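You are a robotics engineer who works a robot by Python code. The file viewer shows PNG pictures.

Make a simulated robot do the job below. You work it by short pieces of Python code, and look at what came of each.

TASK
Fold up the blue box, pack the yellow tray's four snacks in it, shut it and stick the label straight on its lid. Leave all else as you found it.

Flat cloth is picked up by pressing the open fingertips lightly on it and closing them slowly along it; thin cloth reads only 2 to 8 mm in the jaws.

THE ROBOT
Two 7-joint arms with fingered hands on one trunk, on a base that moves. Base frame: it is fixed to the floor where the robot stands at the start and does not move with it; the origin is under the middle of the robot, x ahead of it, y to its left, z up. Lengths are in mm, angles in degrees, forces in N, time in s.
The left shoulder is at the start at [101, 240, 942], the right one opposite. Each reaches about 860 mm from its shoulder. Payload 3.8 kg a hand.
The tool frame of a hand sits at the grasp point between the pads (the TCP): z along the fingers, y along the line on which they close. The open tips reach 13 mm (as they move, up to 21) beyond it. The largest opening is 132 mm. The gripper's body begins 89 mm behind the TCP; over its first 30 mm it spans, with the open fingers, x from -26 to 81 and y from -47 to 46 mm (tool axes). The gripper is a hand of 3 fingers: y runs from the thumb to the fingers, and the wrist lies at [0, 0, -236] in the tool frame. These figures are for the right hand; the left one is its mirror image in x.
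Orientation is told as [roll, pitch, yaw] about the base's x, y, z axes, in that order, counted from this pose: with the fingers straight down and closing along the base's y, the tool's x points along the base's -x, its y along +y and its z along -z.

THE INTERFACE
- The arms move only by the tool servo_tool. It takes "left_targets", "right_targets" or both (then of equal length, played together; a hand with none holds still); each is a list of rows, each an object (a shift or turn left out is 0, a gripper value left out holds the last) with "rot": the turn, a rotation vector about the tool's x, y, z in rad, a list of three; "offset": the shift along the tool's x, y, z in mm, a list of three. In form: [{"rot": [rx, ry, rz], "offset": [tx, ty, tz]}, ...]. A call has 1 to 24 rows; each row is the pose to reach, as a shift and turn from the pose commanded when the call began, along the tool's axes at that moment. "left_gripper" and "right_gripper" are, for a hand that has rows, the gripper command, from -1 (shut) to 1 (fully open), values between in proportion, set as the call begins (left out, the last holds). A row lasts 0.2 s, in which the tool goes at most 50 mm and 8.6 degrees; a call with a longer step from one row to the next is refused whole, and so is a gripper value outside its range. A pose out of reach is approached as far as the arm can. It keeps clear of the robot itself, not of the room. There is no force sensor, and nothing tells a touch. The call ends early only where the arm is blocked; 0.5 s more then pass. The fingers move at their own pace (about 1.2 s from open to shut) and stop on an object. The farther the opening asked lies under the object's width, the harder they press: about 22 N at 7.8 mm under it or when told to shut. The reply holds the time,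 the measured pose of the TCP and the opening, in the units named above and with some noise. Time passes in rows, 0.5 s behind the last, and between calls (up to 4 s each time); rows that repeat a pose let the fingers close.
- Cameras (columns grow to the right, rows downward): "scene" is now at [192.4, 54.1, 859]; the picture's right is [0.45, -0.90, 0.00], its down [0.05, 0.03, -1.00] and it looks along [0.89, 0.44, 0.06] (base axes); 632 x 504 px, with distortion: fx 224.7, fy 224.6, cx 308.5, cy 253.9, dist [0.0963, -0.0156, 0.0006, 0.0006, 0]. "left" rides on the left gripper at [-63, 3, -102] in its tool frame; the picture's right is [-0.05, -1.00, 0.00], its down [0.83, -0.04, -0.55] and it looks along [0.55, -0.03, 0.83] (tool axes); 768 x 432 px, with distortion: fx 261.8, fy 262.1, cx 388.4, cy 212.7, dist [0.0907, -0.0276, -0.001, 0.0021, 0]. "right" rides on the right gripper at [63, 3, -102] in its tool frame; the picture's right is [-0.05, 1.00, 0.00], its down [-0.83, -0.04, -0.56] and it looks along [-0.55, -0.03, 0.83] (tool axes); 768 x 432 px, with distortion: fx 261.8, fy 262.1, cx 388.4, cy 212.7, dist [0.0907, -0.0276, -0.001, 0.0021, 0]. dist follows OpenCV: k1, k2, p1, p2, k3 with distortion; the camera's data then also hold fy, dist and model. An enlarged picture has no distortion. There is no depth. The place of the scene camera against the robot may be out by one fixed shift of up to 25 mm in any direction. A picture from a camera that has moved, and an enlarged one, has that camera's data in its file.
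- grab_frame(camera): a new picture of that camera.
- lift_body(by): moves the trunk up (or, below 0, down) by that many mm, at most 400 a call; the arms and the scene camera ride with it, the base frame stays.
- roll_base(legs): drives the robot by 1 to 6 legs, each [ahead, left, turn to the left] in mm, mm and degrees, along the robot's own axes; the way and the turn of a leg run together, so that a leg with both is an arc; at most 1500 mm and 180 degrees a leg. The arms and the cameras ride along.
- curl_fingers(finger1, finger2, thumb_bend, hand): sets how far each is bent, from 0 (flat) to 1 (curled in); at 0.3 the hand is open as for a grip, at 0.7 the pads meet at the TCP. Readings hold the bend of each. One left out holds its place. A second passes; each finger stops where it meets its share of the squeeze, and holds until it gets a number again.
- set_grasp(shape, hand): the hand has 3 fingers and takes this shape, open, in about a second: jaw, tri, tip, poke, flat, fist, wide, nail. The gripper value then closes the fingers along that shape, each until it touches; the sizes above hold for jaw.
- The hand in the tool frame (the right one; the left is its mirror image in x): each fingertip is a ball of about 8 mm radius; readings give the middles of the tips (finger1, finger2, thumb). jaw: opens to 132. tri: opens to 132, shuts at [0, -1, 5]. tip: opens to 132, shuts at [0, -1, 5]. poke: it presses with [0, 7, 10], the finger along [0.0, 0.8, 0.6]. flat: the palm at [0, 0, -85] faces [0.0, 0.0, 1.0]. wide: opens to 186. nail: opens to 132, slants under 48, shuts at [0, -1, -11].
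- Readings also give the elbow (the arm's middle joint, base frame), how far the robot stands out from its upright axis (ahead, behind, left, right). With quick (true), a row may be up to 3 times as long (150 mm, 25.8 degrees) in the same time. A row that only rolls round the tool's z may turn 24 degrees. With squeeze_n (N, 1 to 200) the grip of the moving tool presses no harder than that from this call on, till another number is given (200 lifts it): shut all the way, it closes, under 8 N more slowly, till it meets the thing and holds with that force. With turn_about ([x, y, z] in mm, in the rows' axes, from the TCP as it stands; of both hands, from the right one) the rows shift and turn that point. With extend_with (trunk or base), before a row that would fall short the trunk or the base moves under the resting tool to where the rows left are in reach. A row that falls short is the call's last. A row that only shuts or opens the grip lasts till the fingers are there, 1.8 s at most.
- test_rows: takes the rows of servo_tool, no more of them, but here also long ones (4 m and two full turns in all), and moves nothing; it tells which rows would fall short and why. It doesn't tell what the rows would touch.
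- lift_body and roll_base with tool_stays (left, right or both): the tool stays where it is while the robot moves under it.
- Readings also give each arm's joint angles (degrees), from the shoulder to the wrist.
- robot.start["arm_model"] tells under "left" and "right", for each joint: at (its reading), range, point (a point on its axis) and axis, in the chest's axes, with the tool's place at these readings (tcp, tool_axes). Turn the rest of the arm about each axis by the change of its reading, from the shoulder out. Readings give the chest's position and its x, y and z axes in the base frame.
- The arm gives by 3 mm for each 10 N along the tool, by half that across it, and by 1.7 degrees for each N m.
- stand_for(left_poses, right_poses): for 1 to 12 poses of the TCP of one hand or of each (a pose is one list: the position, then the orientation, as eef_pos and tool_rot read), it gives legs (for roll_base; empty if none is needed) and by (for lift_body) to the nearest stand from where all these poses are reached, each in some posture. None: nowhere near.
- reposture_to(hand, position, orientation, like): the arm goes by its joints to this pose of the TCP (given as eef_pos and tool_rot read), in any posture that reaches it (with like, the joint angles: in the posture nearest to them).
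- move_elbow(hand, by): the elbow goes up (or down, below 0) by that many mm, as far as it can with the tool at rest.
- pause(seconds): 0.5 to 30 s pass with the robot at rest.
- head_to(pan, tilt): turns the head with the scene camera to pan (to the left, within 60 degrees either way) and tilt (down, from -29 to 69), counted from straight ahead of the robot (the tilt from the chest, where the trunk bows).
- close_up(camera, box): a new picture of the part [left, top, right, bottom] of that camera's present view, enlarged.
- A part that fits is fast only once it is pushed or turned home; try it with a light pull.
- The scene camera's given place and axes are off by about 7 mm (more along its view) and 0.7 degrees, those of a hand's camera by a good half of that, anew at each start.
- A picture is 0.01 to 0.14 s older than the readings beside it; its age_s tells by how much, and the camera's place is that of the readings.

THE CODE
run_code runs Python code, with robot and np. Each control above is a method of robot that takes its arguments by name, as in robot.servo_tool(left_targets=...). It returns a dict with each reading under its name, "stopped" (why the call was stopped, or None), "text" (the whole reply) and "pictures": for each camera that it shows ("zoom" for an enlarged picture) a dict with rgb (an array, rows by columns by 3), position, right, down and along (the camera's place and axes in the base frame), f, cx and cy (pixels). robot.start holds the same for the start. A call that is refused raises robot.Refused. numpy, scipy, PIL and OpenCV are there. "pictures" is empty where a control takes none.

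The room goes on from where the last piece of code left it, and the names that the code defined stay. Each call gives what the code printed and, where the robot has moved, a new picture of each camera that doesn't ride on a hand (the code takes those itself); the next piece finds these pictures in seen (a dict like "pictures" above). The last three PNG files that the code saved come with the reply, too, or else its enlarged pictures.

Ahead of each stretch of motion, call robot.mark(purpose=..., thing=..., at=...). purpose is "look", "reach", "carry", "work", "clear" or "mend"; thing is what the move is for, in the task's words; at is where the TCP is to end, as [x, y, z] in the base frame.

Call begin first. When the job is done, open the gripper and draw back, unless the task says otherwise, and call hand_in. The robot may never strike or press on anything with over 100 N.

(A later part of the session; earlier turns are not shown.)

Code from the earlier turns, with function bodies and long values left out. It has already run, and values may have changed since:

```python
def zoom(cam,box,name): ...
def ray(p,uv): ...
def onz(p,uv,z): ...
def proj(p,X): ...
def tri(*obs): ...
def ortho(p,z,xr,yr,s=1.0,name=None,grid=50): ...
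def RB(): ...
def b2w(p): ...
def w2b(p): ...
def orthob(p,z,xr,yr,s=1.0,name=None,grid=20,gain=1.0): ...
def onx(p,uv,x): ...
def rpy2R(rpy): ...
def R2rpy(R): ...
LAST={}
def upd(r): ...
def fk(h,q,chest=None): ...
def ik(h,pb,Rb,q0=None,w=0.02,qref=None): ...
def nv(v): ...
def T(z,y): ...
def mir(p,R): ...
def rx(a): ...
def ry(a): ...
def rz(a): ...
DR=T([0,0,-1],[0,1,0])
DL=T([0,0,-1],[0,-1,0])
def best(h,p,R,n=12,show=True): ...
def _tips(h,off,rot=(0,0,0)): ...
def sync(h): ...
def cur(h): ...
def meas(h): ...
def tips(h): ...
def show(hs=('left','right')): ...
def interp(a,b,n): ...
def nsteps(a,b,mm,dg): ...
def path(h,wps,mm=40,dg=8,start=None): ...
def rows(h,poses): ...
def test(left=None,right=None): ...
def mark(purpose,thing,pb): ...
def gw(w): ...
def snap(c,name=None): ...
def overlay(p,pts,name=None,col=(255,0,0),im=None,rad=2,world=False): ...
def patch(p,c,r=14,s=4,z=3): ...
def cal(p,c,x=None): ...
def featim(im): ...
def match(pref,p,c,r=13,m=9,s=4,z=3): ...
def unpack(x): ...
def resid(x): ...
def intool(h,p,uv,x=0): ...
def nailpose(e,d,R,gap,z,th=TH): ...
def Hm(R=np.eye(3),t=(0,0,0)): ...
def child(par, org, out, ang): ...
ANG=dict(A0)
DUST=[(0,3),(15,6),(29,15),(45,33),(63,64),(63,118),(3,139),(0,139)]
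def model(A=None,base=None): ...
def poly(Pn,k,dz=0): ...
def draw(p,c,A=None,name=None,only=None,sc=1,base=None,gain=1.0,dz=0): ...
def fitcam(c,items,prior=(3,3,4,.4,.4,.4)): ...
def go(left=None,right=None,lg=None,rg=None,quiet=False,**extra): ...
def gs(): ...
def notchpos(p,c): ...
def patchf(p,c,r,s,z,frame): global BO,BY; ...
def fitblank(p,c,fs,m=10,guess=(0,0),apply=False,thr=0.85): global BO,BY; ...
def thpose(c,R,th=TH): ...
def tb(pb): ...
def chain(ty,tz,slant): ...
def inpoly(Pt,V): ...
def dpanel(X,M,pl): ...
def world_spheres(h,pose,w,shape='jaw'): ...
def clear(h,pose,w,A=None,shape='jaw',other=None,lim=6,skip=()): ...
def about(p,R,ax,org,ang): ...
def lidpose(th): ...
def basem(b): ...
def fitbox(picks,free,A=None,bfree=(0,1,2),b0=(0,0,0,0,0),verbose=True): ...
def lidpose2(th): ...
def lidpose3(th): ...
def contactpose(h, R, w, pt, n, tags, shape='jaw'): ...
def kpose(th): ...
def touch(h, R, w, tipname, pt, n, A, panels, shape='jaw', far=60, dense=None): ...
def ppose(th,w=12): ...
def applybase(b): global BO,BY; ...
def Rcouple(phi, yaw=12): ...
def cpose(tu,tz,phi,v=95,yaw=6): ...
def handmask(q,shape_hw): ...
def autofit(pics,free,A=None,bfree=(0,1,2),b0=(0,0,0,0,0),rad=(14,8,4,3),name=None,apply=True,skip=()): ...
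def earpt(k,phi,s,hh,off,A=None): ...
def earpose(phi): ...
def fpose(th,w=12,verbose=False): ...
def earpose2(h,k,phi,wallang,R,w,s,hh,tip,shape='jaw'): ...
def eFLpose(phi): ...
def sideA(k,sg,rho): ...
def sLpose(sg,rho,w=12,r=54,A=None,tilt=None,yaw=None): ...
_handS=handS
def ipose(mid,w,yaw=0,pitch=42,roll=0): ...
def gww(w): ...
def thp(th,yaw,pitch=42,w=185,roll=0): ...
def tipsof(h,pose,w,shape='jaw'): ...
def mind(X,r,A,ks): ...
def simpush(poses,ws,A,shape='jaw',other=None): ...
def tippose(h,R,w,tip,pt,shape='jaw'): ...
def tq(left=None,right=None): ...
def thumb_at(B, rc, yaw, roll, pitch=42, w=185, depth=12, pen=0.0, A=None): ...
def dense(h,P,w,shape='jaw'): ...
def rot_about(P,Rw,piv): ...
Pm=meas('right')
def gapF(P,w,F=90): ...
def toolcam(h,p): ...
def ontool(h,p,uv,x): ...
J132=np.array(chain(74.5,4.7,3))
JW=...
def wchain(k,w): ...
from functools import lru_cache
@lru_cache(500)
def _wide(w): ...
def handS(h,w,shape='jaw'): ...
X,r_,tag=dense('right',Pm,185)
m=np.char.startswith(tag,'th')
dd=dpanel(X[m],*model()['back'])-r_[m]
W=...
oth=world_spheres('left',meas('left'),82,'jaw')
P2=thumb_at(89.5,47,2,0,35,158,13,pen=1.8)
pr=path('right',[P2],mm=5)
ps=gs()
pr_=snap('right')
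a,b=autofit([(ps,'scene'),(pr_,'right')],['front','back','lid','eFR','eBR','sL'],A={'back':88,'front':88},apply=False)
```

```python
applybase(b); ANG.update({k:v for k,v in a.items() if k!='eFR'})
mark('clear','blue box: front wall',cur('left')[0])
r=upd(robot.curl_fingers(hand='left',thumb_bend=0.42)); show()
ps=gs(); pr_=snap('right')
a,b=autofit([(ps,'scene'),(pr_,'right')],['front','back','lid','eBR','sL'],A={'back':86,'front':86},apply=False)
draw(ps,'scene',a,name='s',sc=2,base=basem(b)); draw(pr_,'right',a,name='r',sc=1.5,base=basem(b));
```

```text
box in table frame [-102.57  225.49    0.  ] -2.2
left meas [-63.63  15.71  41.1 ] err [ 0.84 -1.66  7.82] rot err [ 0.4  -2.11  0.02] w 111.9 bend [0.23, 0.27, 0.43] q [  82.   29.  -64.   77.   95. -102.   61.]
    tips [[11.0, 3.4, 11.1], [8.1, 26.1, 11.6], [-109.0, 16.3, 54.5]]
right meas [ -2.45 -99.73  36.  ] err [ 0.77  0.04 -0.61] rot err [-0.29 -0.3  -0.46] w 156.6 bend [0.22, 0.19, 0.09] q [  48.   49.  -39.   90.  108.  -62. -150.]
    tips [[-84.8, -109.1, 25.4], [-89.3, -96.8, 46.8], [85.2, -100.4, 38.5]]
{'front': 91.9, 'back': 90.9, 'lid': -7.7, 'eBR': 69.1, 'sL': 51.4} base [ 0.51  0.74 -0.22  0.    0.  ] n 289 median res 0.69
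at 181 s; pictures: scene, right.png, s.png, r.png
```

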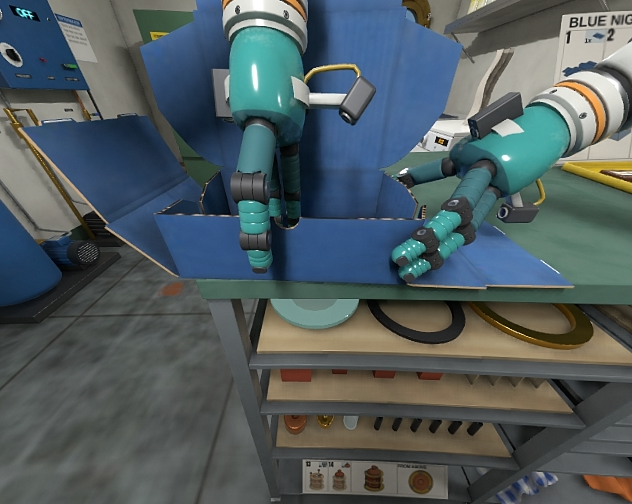

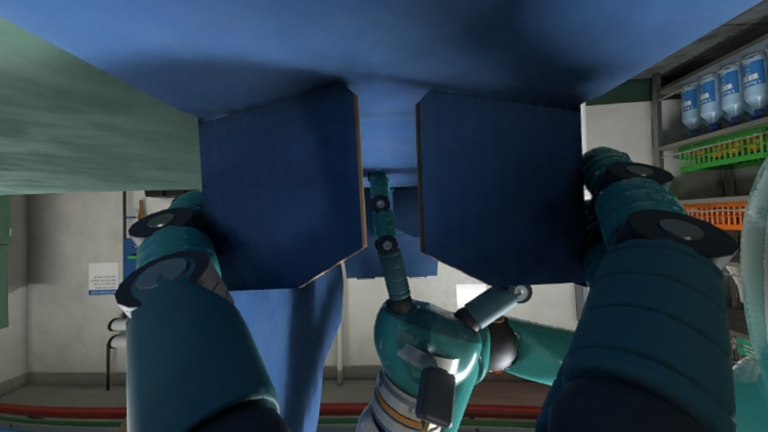

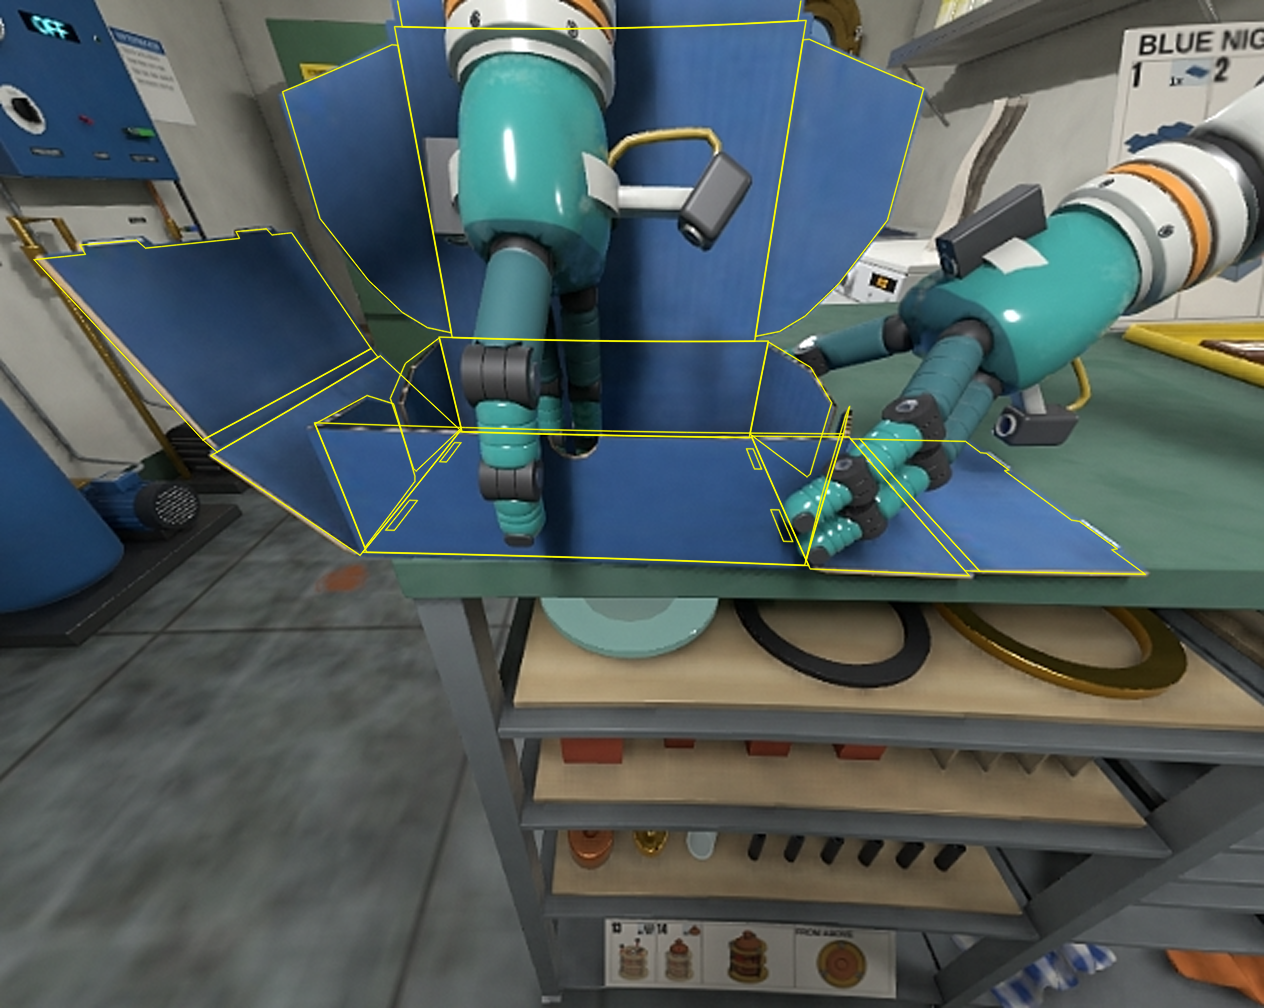

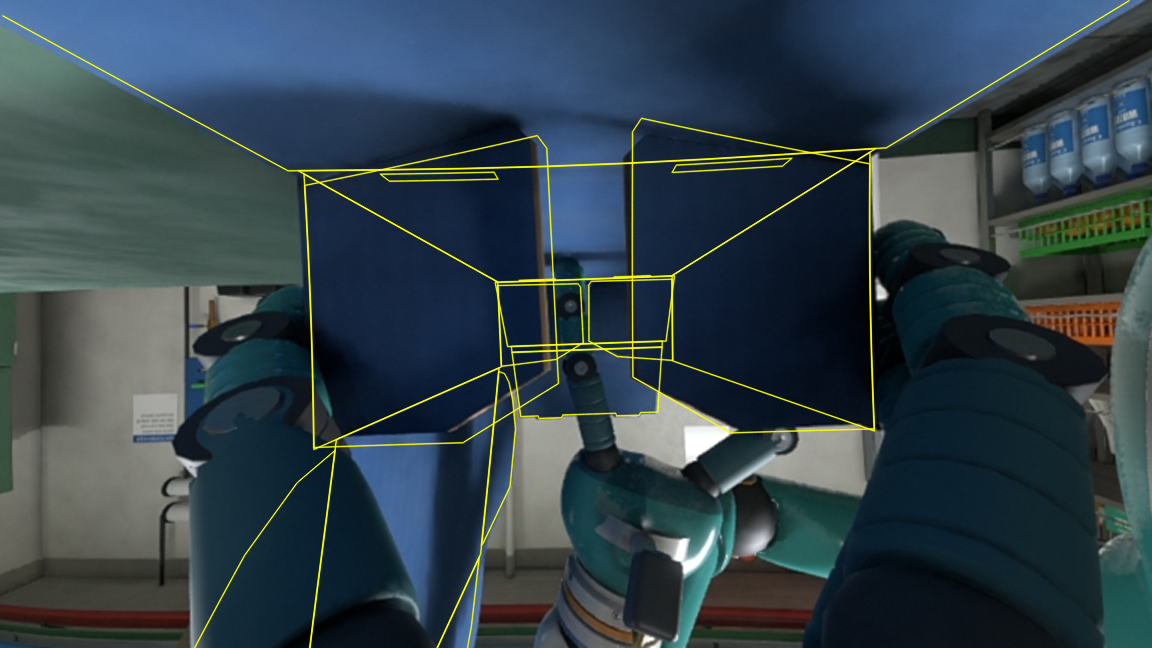

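```python
applybase(b); ANG.update(a); ANG.update(front=89.5,back=89.5,eFL=88,eBL=88,eFR=67,eBR=67)
def sideP(h,k,sg,rho,r,tilt,yaw,w,u0=0,pen=0.,Rb=None,A=None):
    s=1 if k=='L' else -1
    R=rz(s*yaw)@rx(-s*tilt)@((DL if h=='left' else DR) if Rb is None else Rb)
    A={**(A or {}),**sideA(k,sg,rho)}; M=model(A)['r2'+k][0]; pt=M[:3,:3]@[r,0,0]+M[:3,3]; pt[0]=u0; n=M[:3,2]
    P0=tippose(h,R,w,'f',pt); X,rr,tag=dense(h,P0,w); m=np.char.startswith(tag,'f'); Pn=model(A)
    for d in np.arange(-40,5,0.25):
        if (dpanel(X[m]+n*d,*Pn['r2'+k])-rr[m]).min()<=-pen: break
    return (P0[0]+n*d,R),A
TAB=[(45,20,58,66,20),(60,22,57,66,16),(75,25,56,62,12),(90,30,55,56,8),(90,50,53,44,4),(90,70,52,32,0),(90,90,52,22,0),(90,110,55,12,0),(90,125,58,4,0)]
oth=world_spheres('right',meas('right'),157,'jaw'); S1=[]
for sg,rho,r,tilt,yaw in TAB:
    P,A=sideP('left','L',sg,rho,r,tilt,yaw,54); S1.append(P); t=tipsof('left',P,54)
    print(sg,rho,P[0].round(),t['f1_tip'],t['th_tip'],{k:v for k,v in clear('left',P,54,A,other=oth,lim=14).items() if 'r2L:f' not in k})
def panelgap(A,k1,k2):
    Pn=model(A); V=poly(Pn,k1); V=np.vstack([V,V[:1]]); X=np.vstack([np.linspace(a,b,15) for a,b in zip(V[:-1],V[1:])]); return round(float(dpanel(X,*Pn[k2]).min()-1.5),1)
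print([(sg,rho,panelgap(sideA('L',sg,rho),'r2L','dL'),panelgap(sideA('L',sg,rho),'r2L','lid')) for sg,rho,*_ in TAB])
```

```text
box in table frame [-102.03  226.21    0.  ] -2.4
45 20 [ -6. 223.  75.] [-11.3, 201.8, 104.8] [-9.9, 233.1, 39.9] {}
60 22 [ -5. 191.  95.] [-11.5, 170.4, 124.7] [-8.0, 201.4, 59.8] {}
75 25 [ -4. 156. 106.] [-11.7, 133.3, 134.7] [-6.9, 168.4, 72.0] {}
90 30 [ -3. 118. 106.] [-11.9, 93.5, 132.8] [-5.5, 134.4, 73.9] {'eFL:th_tip': 14, 'sL:th_tip': 9, 'r1L:th_tip': 9, 'r2L:th_tip': 12}
90 50 [ -2. 106. 100.] [-12.0, 77.2, 121.1] [-3.6, 129.0, 71.8] {'eFL:th_tip': 9, 'eBL:th_tip': 12, 'sL:th_tip': 4, 'r1L:th_tip': 4, 'r2L:th_tip': 9}
90 70 [ 0. 98. 91.] [-12.0, 65.7, 105.5] [0.0, 125.9, 67.9] {'eFL:th_tip': 6, 'eBL:th_tip': 6, 'sL:th_tip': 0, 'r1L:th_tip': 3, 'r2L:th_tip': 9}
90 90 [-0. 93. 79.] [-12.0, 58.4, 87.3] [-0.0, 124.2, 60.7] {'eFL:th_tip': 0, 'eBL:th_tip': 0, 'sL:th_tip': -1, 'r1L:th_tip': 7, 'r2L:th_tip': 12}
90 110 [-0. 90. 64.] [-12.0, 54.8, 67.1] [-0.0, 124.3, 52.3] {'eFL:th_tip': -1, 'eBL:th_tip': -1, 'sL:th': 12, 'sL:th_tip': -1, 'r1L:th': 13, 'r1L:th_tip': 12}
90 125 [-0. 92. 53.] [-12.0, 56.3, 51.0] [-0.0, 127.1, 46.1] {'eFL:th': 13, 'eFL:th_tip': 2, 'eBL:th': 13, 'eBL:th_tip': 2, 'sL:th': 12, 'sL:th_tip': 2}
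[(45, 20, 35.5, 65.9), (60, 22, 1.4, 47.7), (75, 25, -1.5, 20.8), (90, 30, -1.5, 2.5), (90, 50, -1.5, 0.9), (90, 70, -1.5, 0.3), (90, 90, -1.5, -0.2), (90, 110, -1.3, -0.9), (90, 125, -0.7, -0.3)]
at 181 s; pictures: none, as the robot has not moved
```

```python
z1=zoom('right',[250,215,470,400],'z1'); draw(z1,'right',{'back':90.9,'front':91.5},name='z1o',only=['dL','lid','r2L','sL','back'],gain=1.5)
for d in (0,4,8,12):
    print(d,proj(cal(z1,'right'),b2w(poly(model({'dL':d,'back':90.9}),'dL',1.5))).round().astype(int).tolist())
print(DUST)
```

```text
0 [[317, 78], [323, 81], [326, 95], [329, 123], [330, 169], [322, 260], [294, 348], [293, 351]]
4 [[317, 79], [325, 81], [330, 95], [335, 123], [338, 170], [330, 261], [295, 348], [293, 352]]
8 [[317, 79], [326, 82], [333, 96], [340, 124], [345, 171], [337, 262], [295, 349], [293, 352]]
12 [[317, 79], [328, 82], [337, 96], [345, 124], [352, 172], [344, 263], [295, 349], [293, 352]]
[(0, 3), (15, 6), (29, 15), (45, 33), (63, 64), (63, 118), (3, 139), (0, 139)]
at 181 s; pictures: z1.png, z1o.png
```

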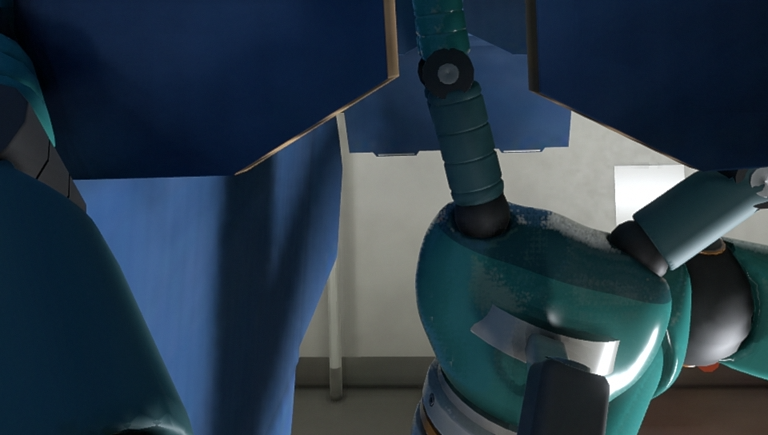

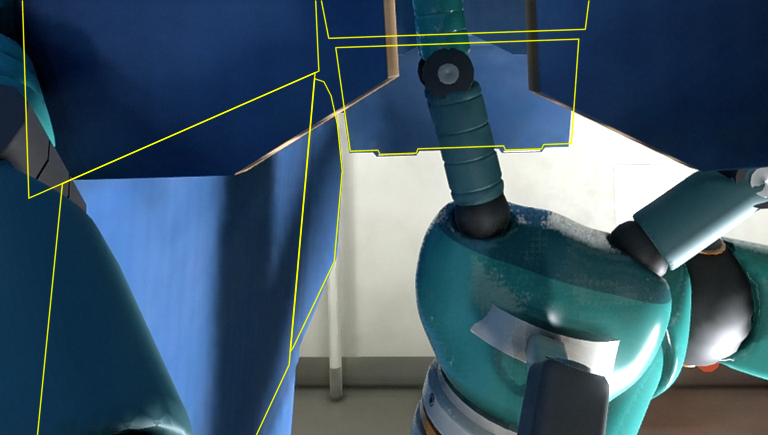

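```python
ANG.update(dL=6)
p0,R0_=cur('left')
U1=(p0+[6,8,78],rz(-14)@ry(-8)@R0_)
pl1=path('left',[(p0+[0,0,25],R0_),U1],mm=30)
PRE,_=sideP('left','L',44,20,58,66,20,54)
pl2=path('left',[((-25,120,175),rz(42)@rx(-22)@DL),((-12,205,182),rz(26)@rx(-45)@DL),((-8,250,135),rz(20)@rx(-60)@DL),PRE],mm=45,dg=8.3,start=U1)
for P,w in zip(pl1+pl2,[112]*len(pl1)+list(np.interp(range(len(pl2)),[0,6],[112,54]))):
    c=clear('left',P,w,lim=12,other=oth)
    if c: print(P[0].round(),round(w),c)
print(len(pl1),len(pl2),tq(left=pl1+pl2)); print(tq(left=pl1+pl2[::3]+[PRE]+S1[1:]))
```

```text
4 14 every row is in reach
every row is in reach
at 181 s; pictures: scene
```

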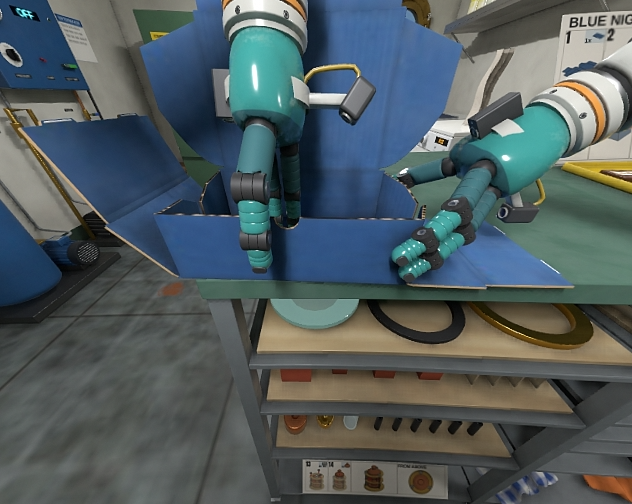

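```python
pR,RR=cur('right')
mark('reach','blue box: left side panel',PRE[0])
go(left=pl1,right=path('right',[(pR+[1.2,0,-0.5],RR)]),rg=gww(162.5),quiet=True)
go(left=pl2,lg=gw(54)); show(['right']); print(LAST['left_shape'])
ps=gs(); pr_=snap('right'); pl_=snap('left')
a,b=autofit([(ps,'scene'),(pr_,'right')],['front','back','lid','eBR','sL'],A={'back':88,'front':88},apply=False)
draw(ps,'scene',a,name='s',sc=2,base=basem(b)); draw(pr_,'right',a,name='r',sc=1.5,base=basem(b)); draw(pl_,'left',a,name='l',sc=1.5,base=basem(b));
```

```text
left meas [ -4.79 223.6   73.5 ] err [ 1.54 -1.54  0.36] rot err [-0.09 -0.03  0.05] w 54.1 bend [0.54, 0.54, 0.53] q [ 33.  69. -30.  89. 136. -55. -78.]
    tips [[-9.9, 202.2, 102.2], [12.9, 209.8, 103.1], [-8.6, 233.1, 39.0]]
right meas [ -2.94 -98.82  33.9 ] err [-0.8   1.7  -2.21] rot err [-0.19 -0.18 -0.1 ] w 159.4 bend [0.24, 0.18, 0.04] q [  49.   48.  -39.   90.  108.  -62. -151.]
    tips [[-83.2, -107.6, 22.6], [-90.7, -96.6, 45.6], [87.9, -100.4, 38.2]]
jaw
{'front': 85.3, 'back': 91.0, 'lid': -7.2, 'eBR': 67.9, 'sL': 52.0} base [3.2  5.41 0.03 0.   0.  ] n 298 median res 0.5
at 187 s; pictures: scene, s.png, r.png, l.png
```

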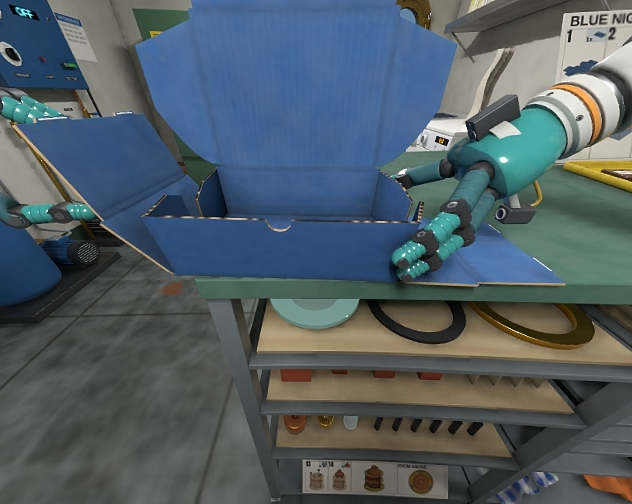

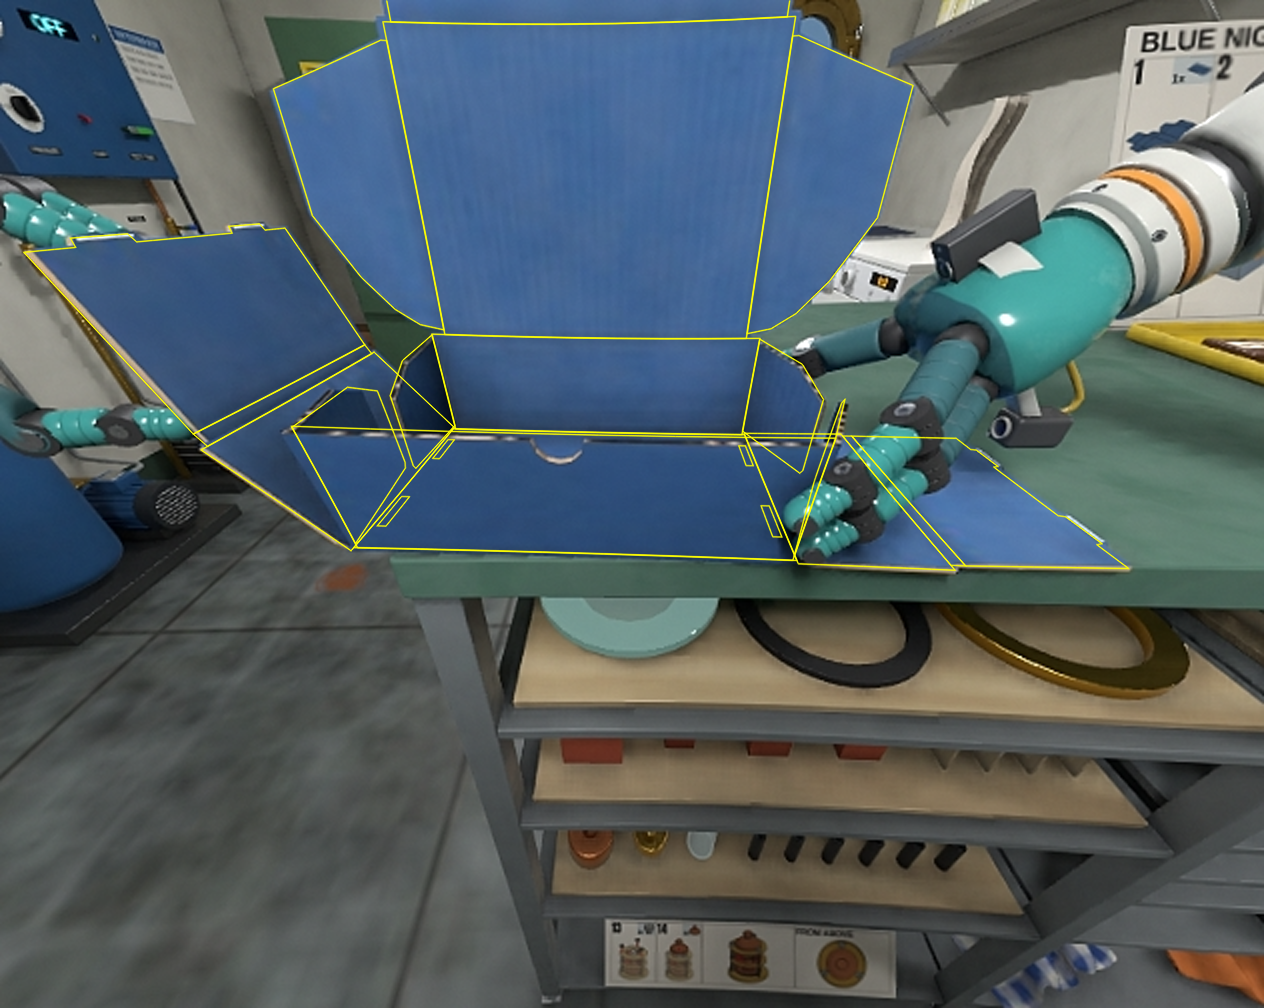

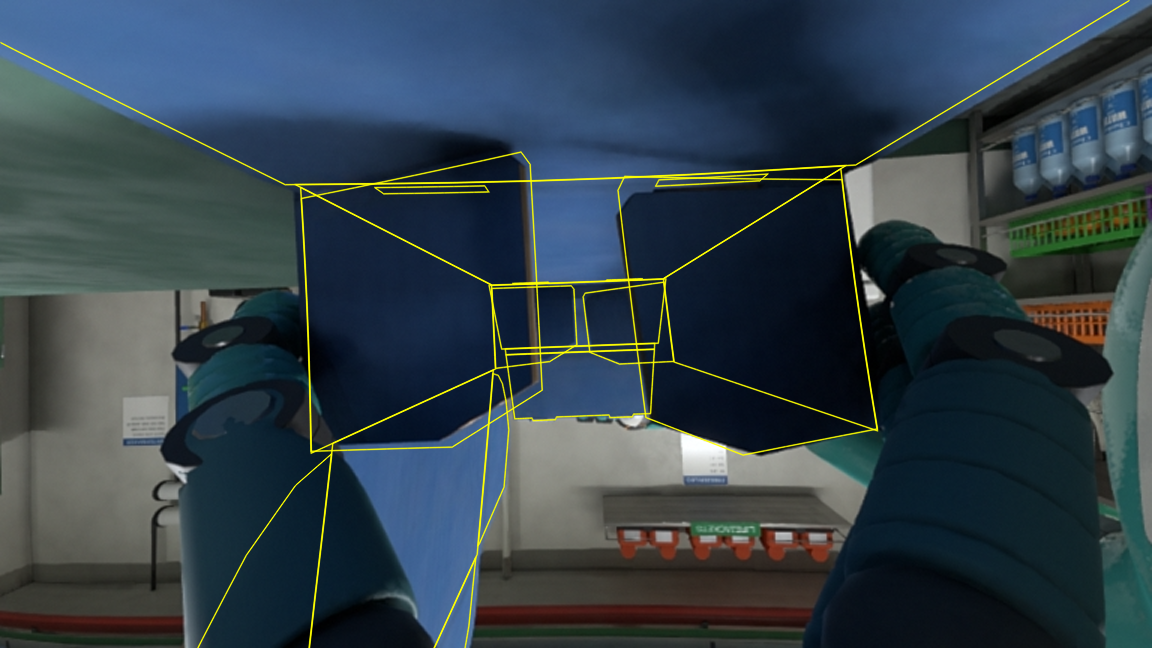

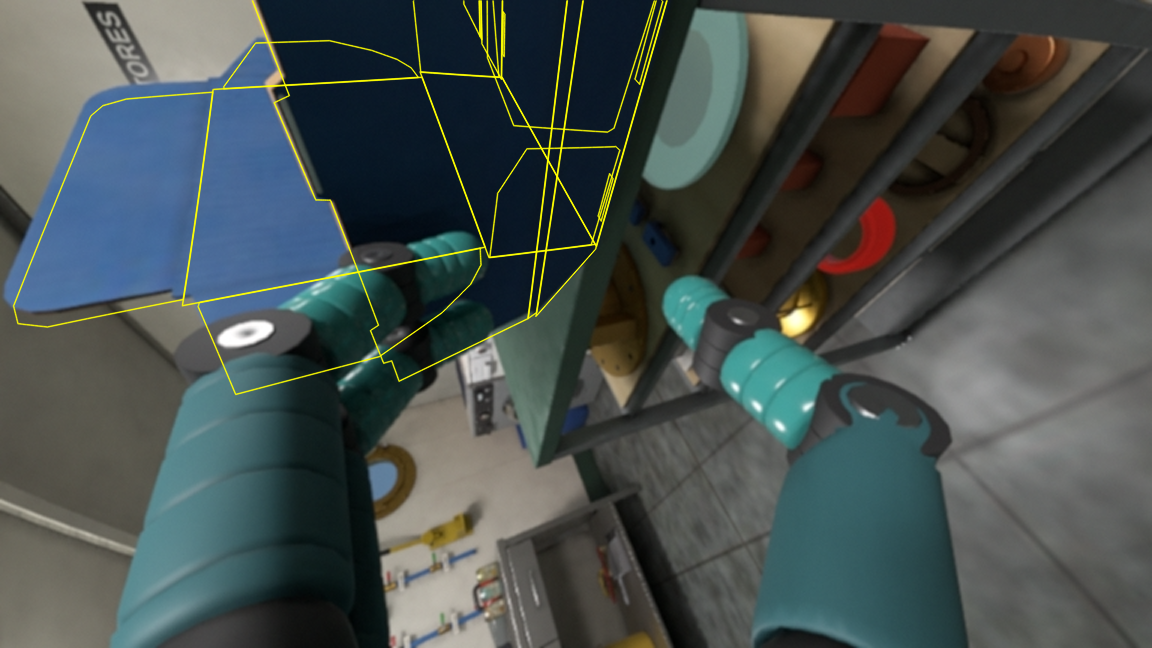

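```python
applybase(b); ANG.update(a); ANG.update(front=84)
S1=[sideP('left','L',sg,rho,r,tilt,yaw,54)[0] for sg,rho,r,tilt,yaw in TAB]
pl=path('left',S1[1:5],mm=14,dg=5); print(len(pl))
mark('work','blue box: fold the left side up',S1[4][0])
go(left=pl); show(['right'])
ps=gs(); pr_=snap('right'); pl_=snap('left')
a,b=autofit([(ps,'scene'),(pr_,'right')],['front','back','lid','sL','r1L','r2L'],A=sideA('L',90,50),apply=False)
draw(ps,'scene',a,name='s',sc=2,base=basem(b)); draw(pr_,'right',a,name='r',sc=1.5,base=basem(b)); draw(pl_,'left',a,name='l',sc=1.5,base=basem(b));
```

```text
box in table frame [-98.61 231.49   0.  ] -2.4
12
left meas [ -2.54 108.3  100.6 ] err [-0.56  1.85  0.41] rot err [-0.   -0.    0.02] w 54.8 bend [0.53, 0.54, 0.53] q [ 63.  61. -48.  92. 114. -67. -55.]
    tips [[-11.9, 78.1, 121.8], [11.3, 80.4, 120.9], [-4.4, 130.7, 72.5]]
right meas [  -6.35 -104.47   33.9 ] err [-0.95  1.46 -2.21] rot err [-0.19 -0.18  0.  ] w 159.2 bend [0.24, 0.18, 0.04] q [  49.   48.  -39.   90.  108.  -62. -151.]
    tips [[-86.5, -113.4, 22.6], [-94.1, -102.4, 45.6], [84.5, -105.9, 38.2]]
{'front': 83.2, 'back': 89.7, 'lid': -7.2, 'sL': 87.3, 'r1L': 63.6, 'r2L': -12.0} base [-1.6   0.    0.25  0.    0.  ] n 264 median res 0.64
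at 190 s; pictures: scene, s.png, r.png, l.png
```

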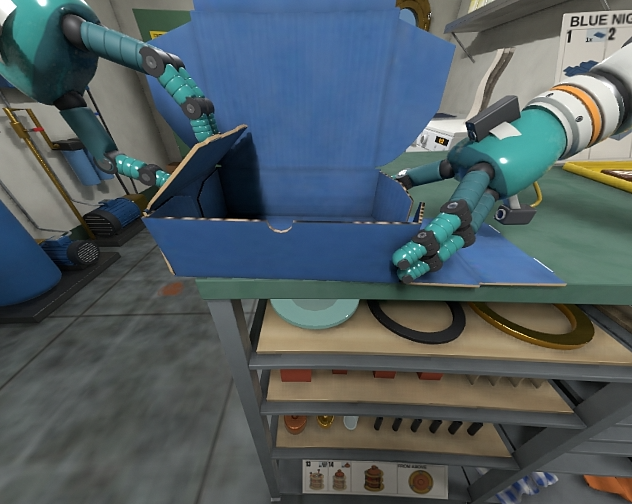

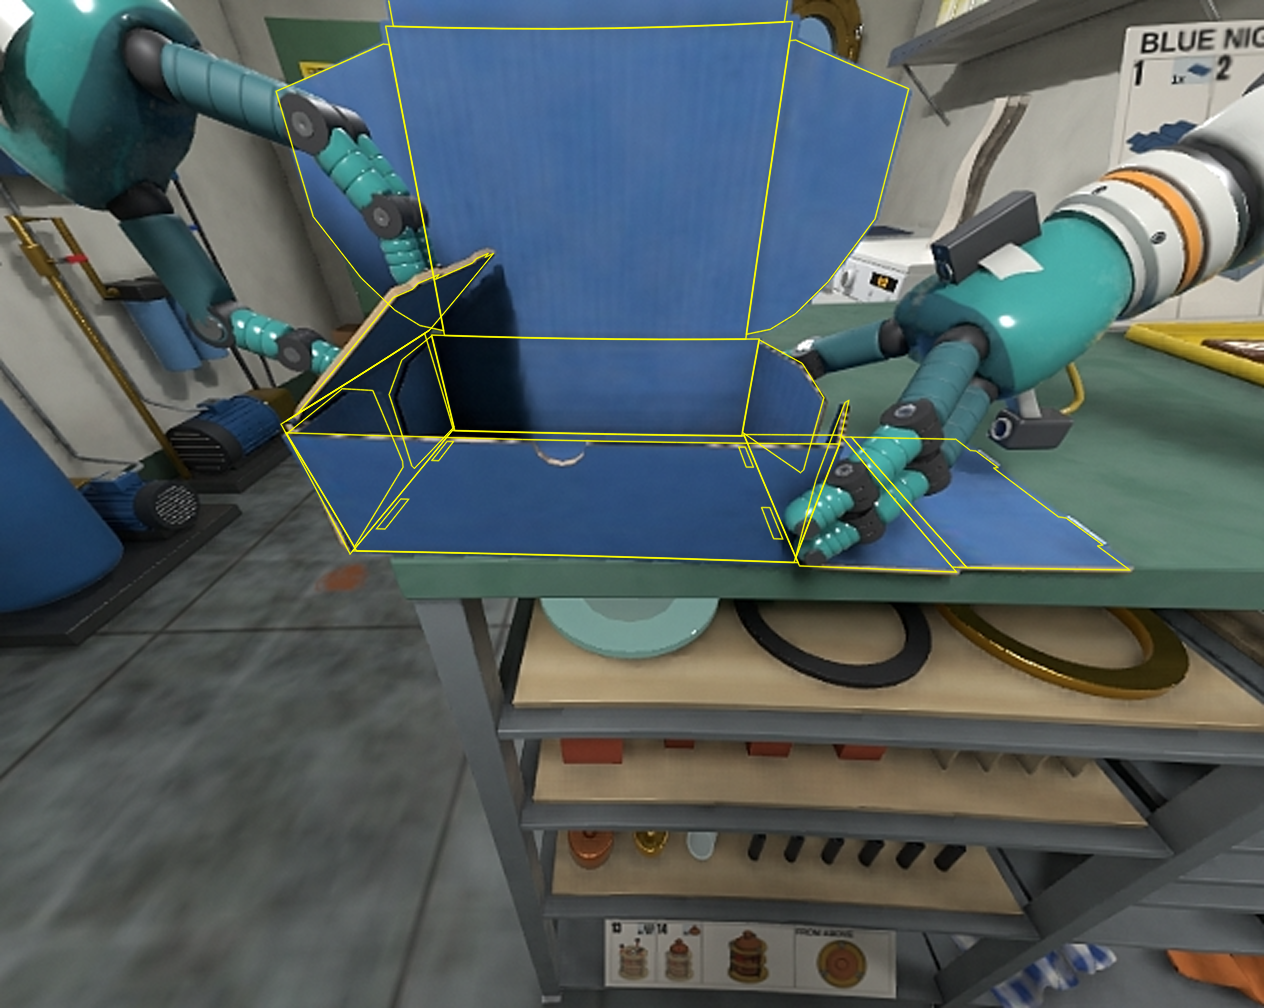

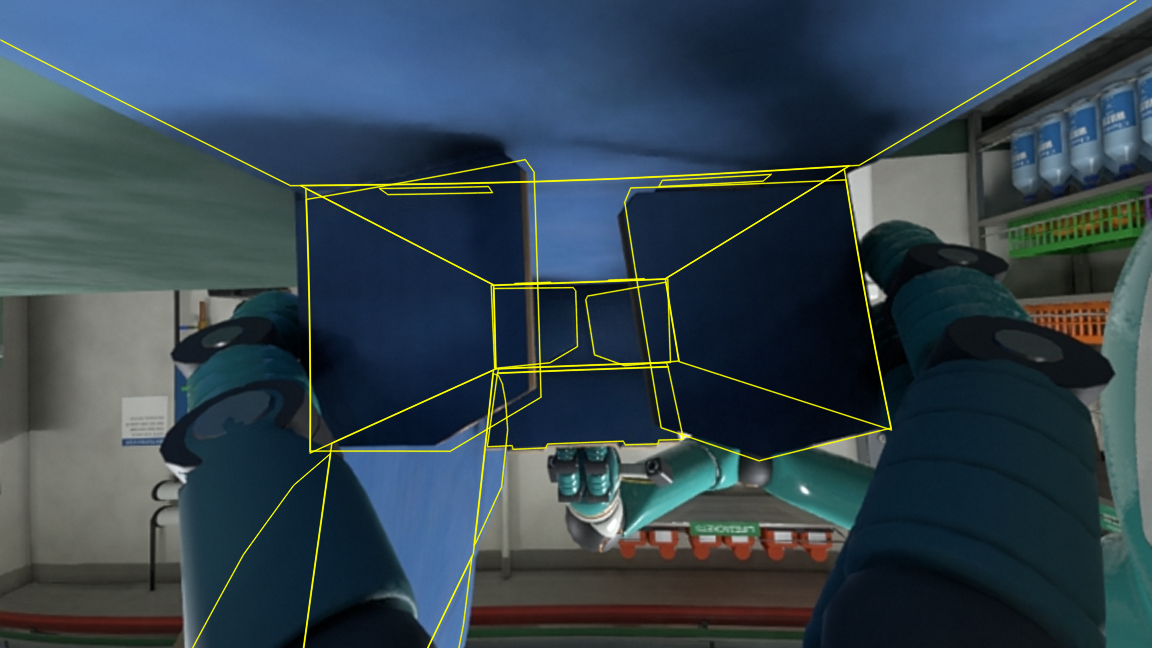

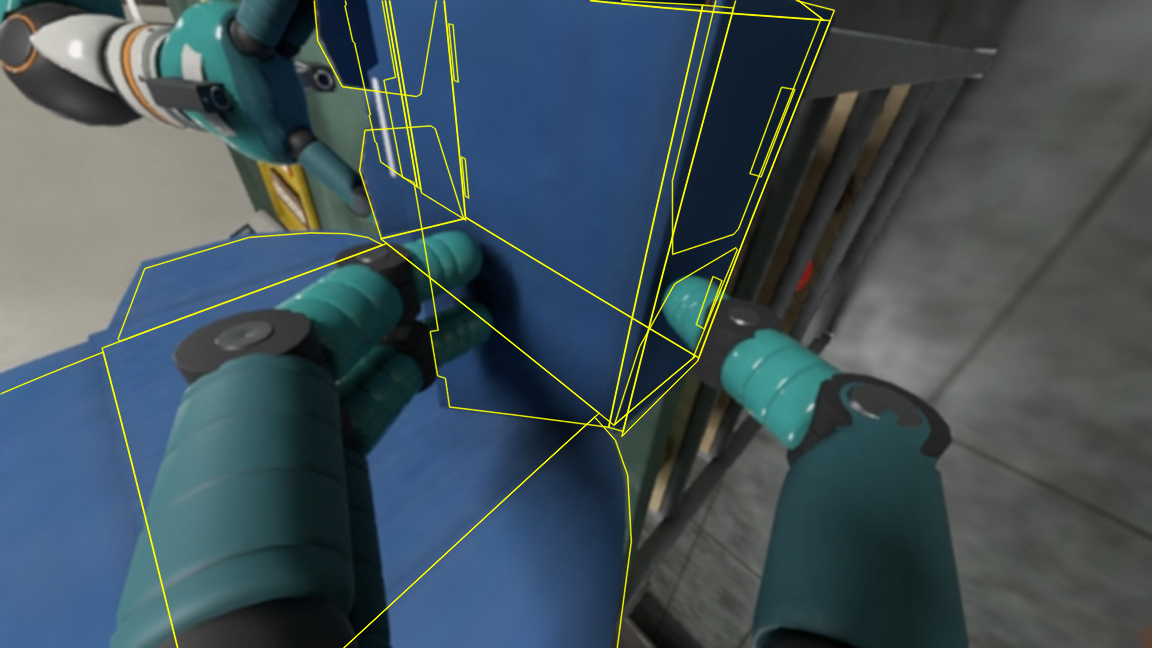

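```python
ANG.update(sideA('L',88,51)); ANG.update(back=90.3,front=84)
cL=np.array([0.5,-1.5,0])
S2=[sideP('left','L',sg,rho,r,tilt,yaw,54.5)[0] for sg,rho,r,tilt,yaw in [(90,70,52,32,0),(90,90,52,22,0),(90,110,55,12,0),(90,125,61,4,0)]]
S2=[(P[0]+cL,P[1]) for P in S2]
pl=path('left',S2,mm=9,dg=4.5); print(len(pl),tq(left=pl))
mark('work','blue box: roll the left inner wall over the ears',S2[-1][0])
go(left=pl); show(['right'])
ps=gs(); pr_=snap('right'); pl_=snap('left')
A=sideA('L',90,125)
draw(ps,'scene',A,name='s',sc=2); draw(pr_,'right',A,name='r',sc=1.5); draw(pl_,'left',A,name='l',sc=1.5);
```

```text
11 every row is in reach
left meas [-1.31 87.26 51.3 ] err [-1.81 -0.69 -0.02] rot err [-0.    0.1   0.02] w 54.1 bend [0.54, 0.54, 0.54] q [ 84.  46. -70.  88.  89. -86. -34.]
    tips [[-12.7, 51.9, 49.2], [10.6, 52.2, 48.3], [-1.1, 124.1, 43.8]]
right meas [  -6.29 -104.26   34.  ] err [-0.9   1.68 -2.11] rot err [-0.19 -0.18 -0.1 ] w 159.9 bend [0.24, 0.19, 0.03] q [  49.   48.  -40.   90.  108.  -62. -151.]
    tips [[-86.7, -113.6, 23.9], [-92.3, -102.3, 44.3], [84.5, -105.8, 38.3]]
at 193 s; pictures: scene, s.png, r.png, l.png
```

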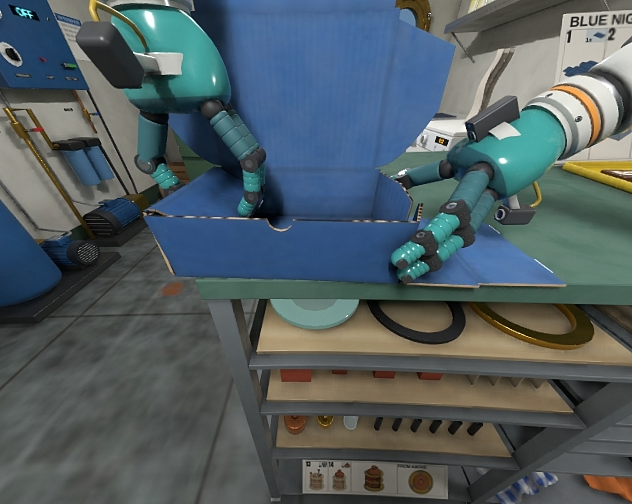

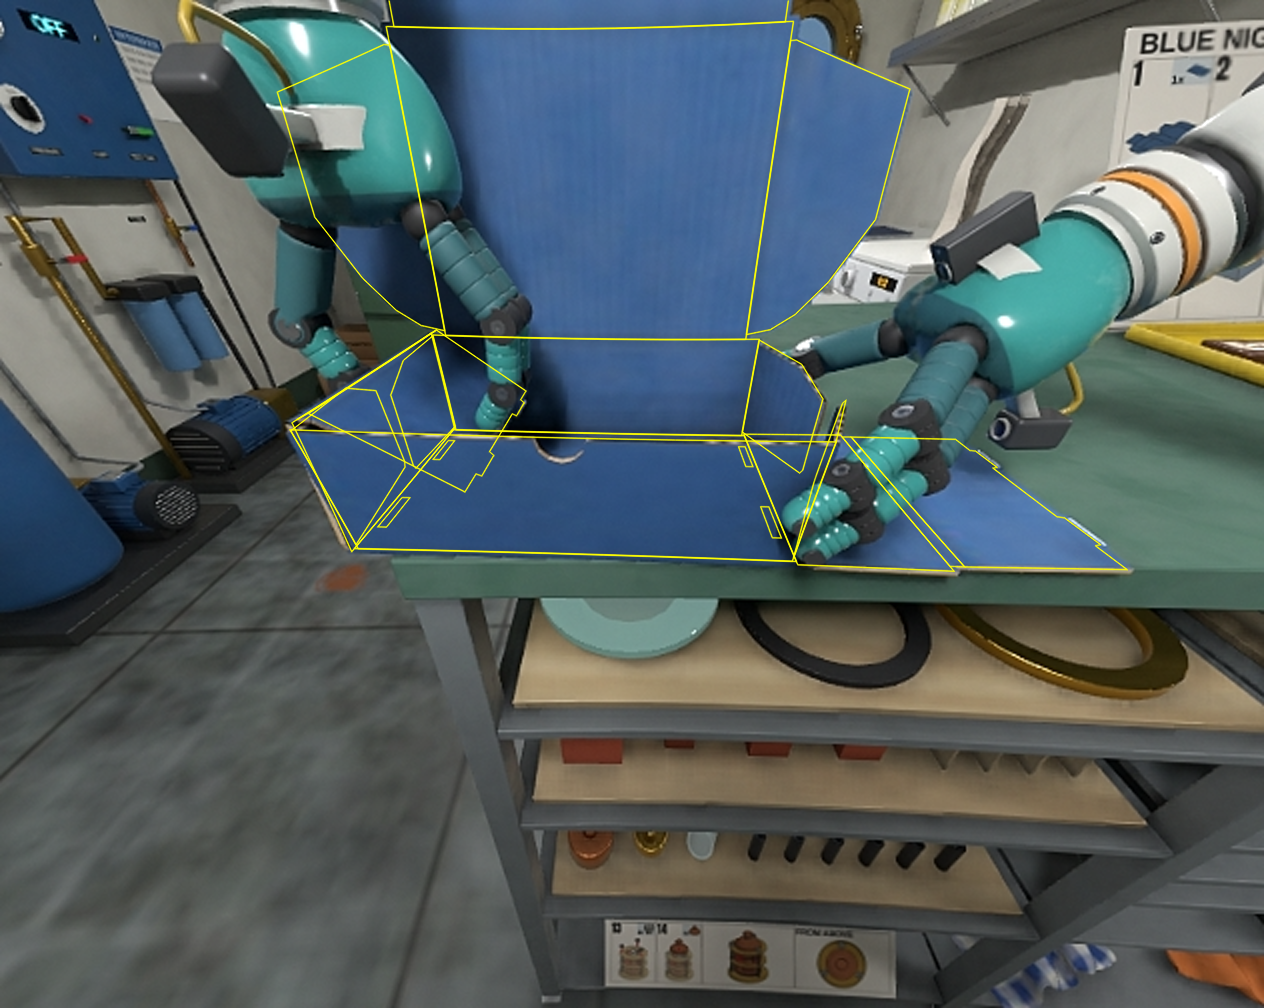

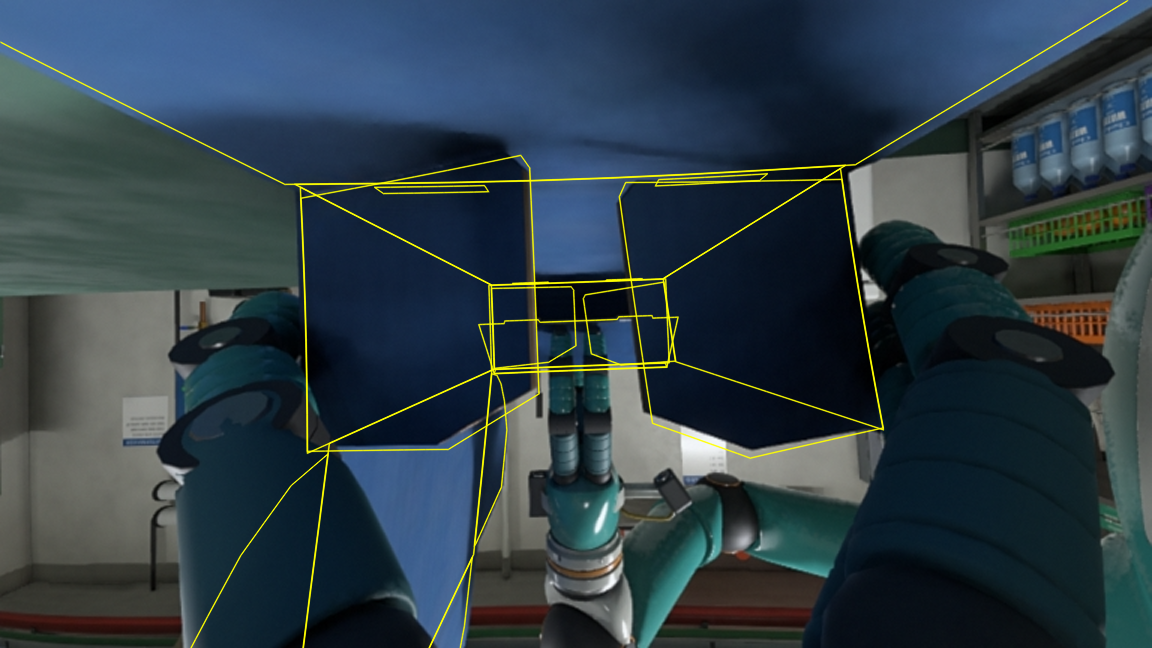

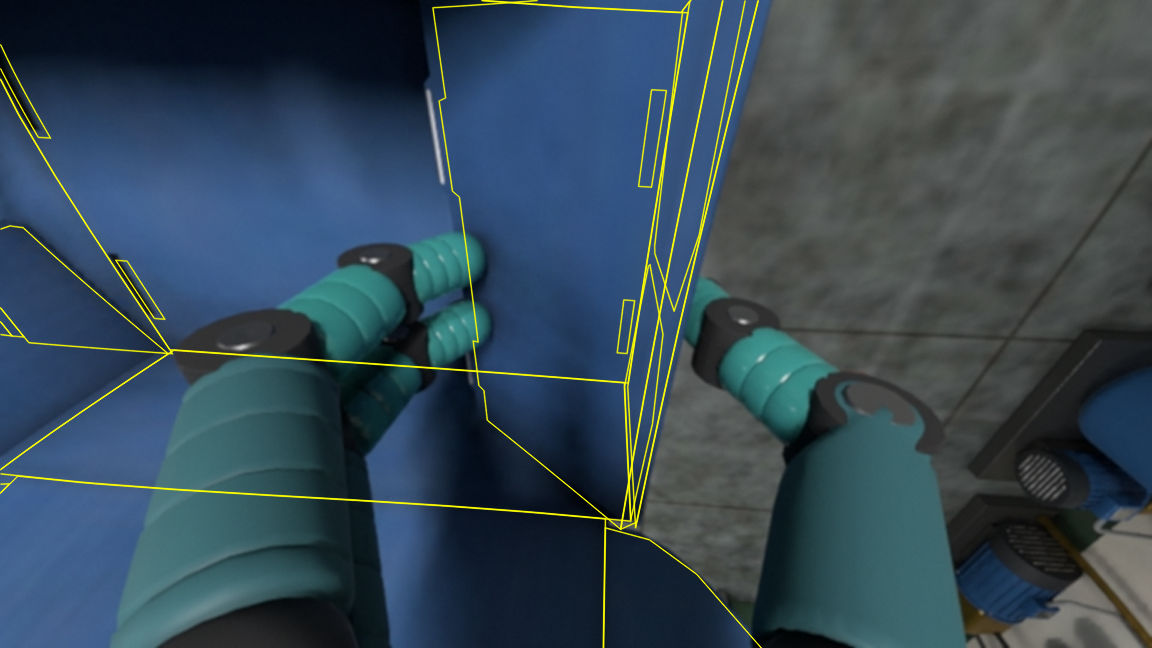

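```python
P=(np.array([1.5,101.3,37.0]),DL)
mark('work','blue box: press the left inner wall out against the ears',P[0])
go(left=[P],lg=gw(30)); show(['right'])
ps=gs(); pr_=snap('right'); pl_=snap('left')
A=sideA('L',90,155)
draw(ps,'scene',A,name='s',sc=2); draw(pr_,'right',A,name='r',sc=1.5); draw(pl_,'left',A,name='l',sc=1.5);
```

```text
left meas [  0.57 101.72  38.3 ] err [-0.93  0.42  1.3 ] rot err [-0.1   0.   -0.08] w 45.9 bend [0.57, 0.57, 0.57] q [ 84.  46. -72.  88.  87. -86. -34.]
    tips [[-11.1, 71.0, 34.5], [12.5, 71.8, 33.9], [1.0, 130.5, 35.8]]
right meas [  -6.31 -104.16   34.1 ] err [-0.92  1.77 -2.01] rot err [-0.19 -0.18 -0.1 ] w 162.3 bend [0.16, 0.16, 0.07] q [  49.   48.  -40.   90.  108.  -62. -151.]
    tips [[-95.1, -117.9, 26.4], [-95.5, -103.9, 46.5], [83.9, -105.5, 36.3]]
at 193 s; pictures: scene, s.png, r.png, l.png
```

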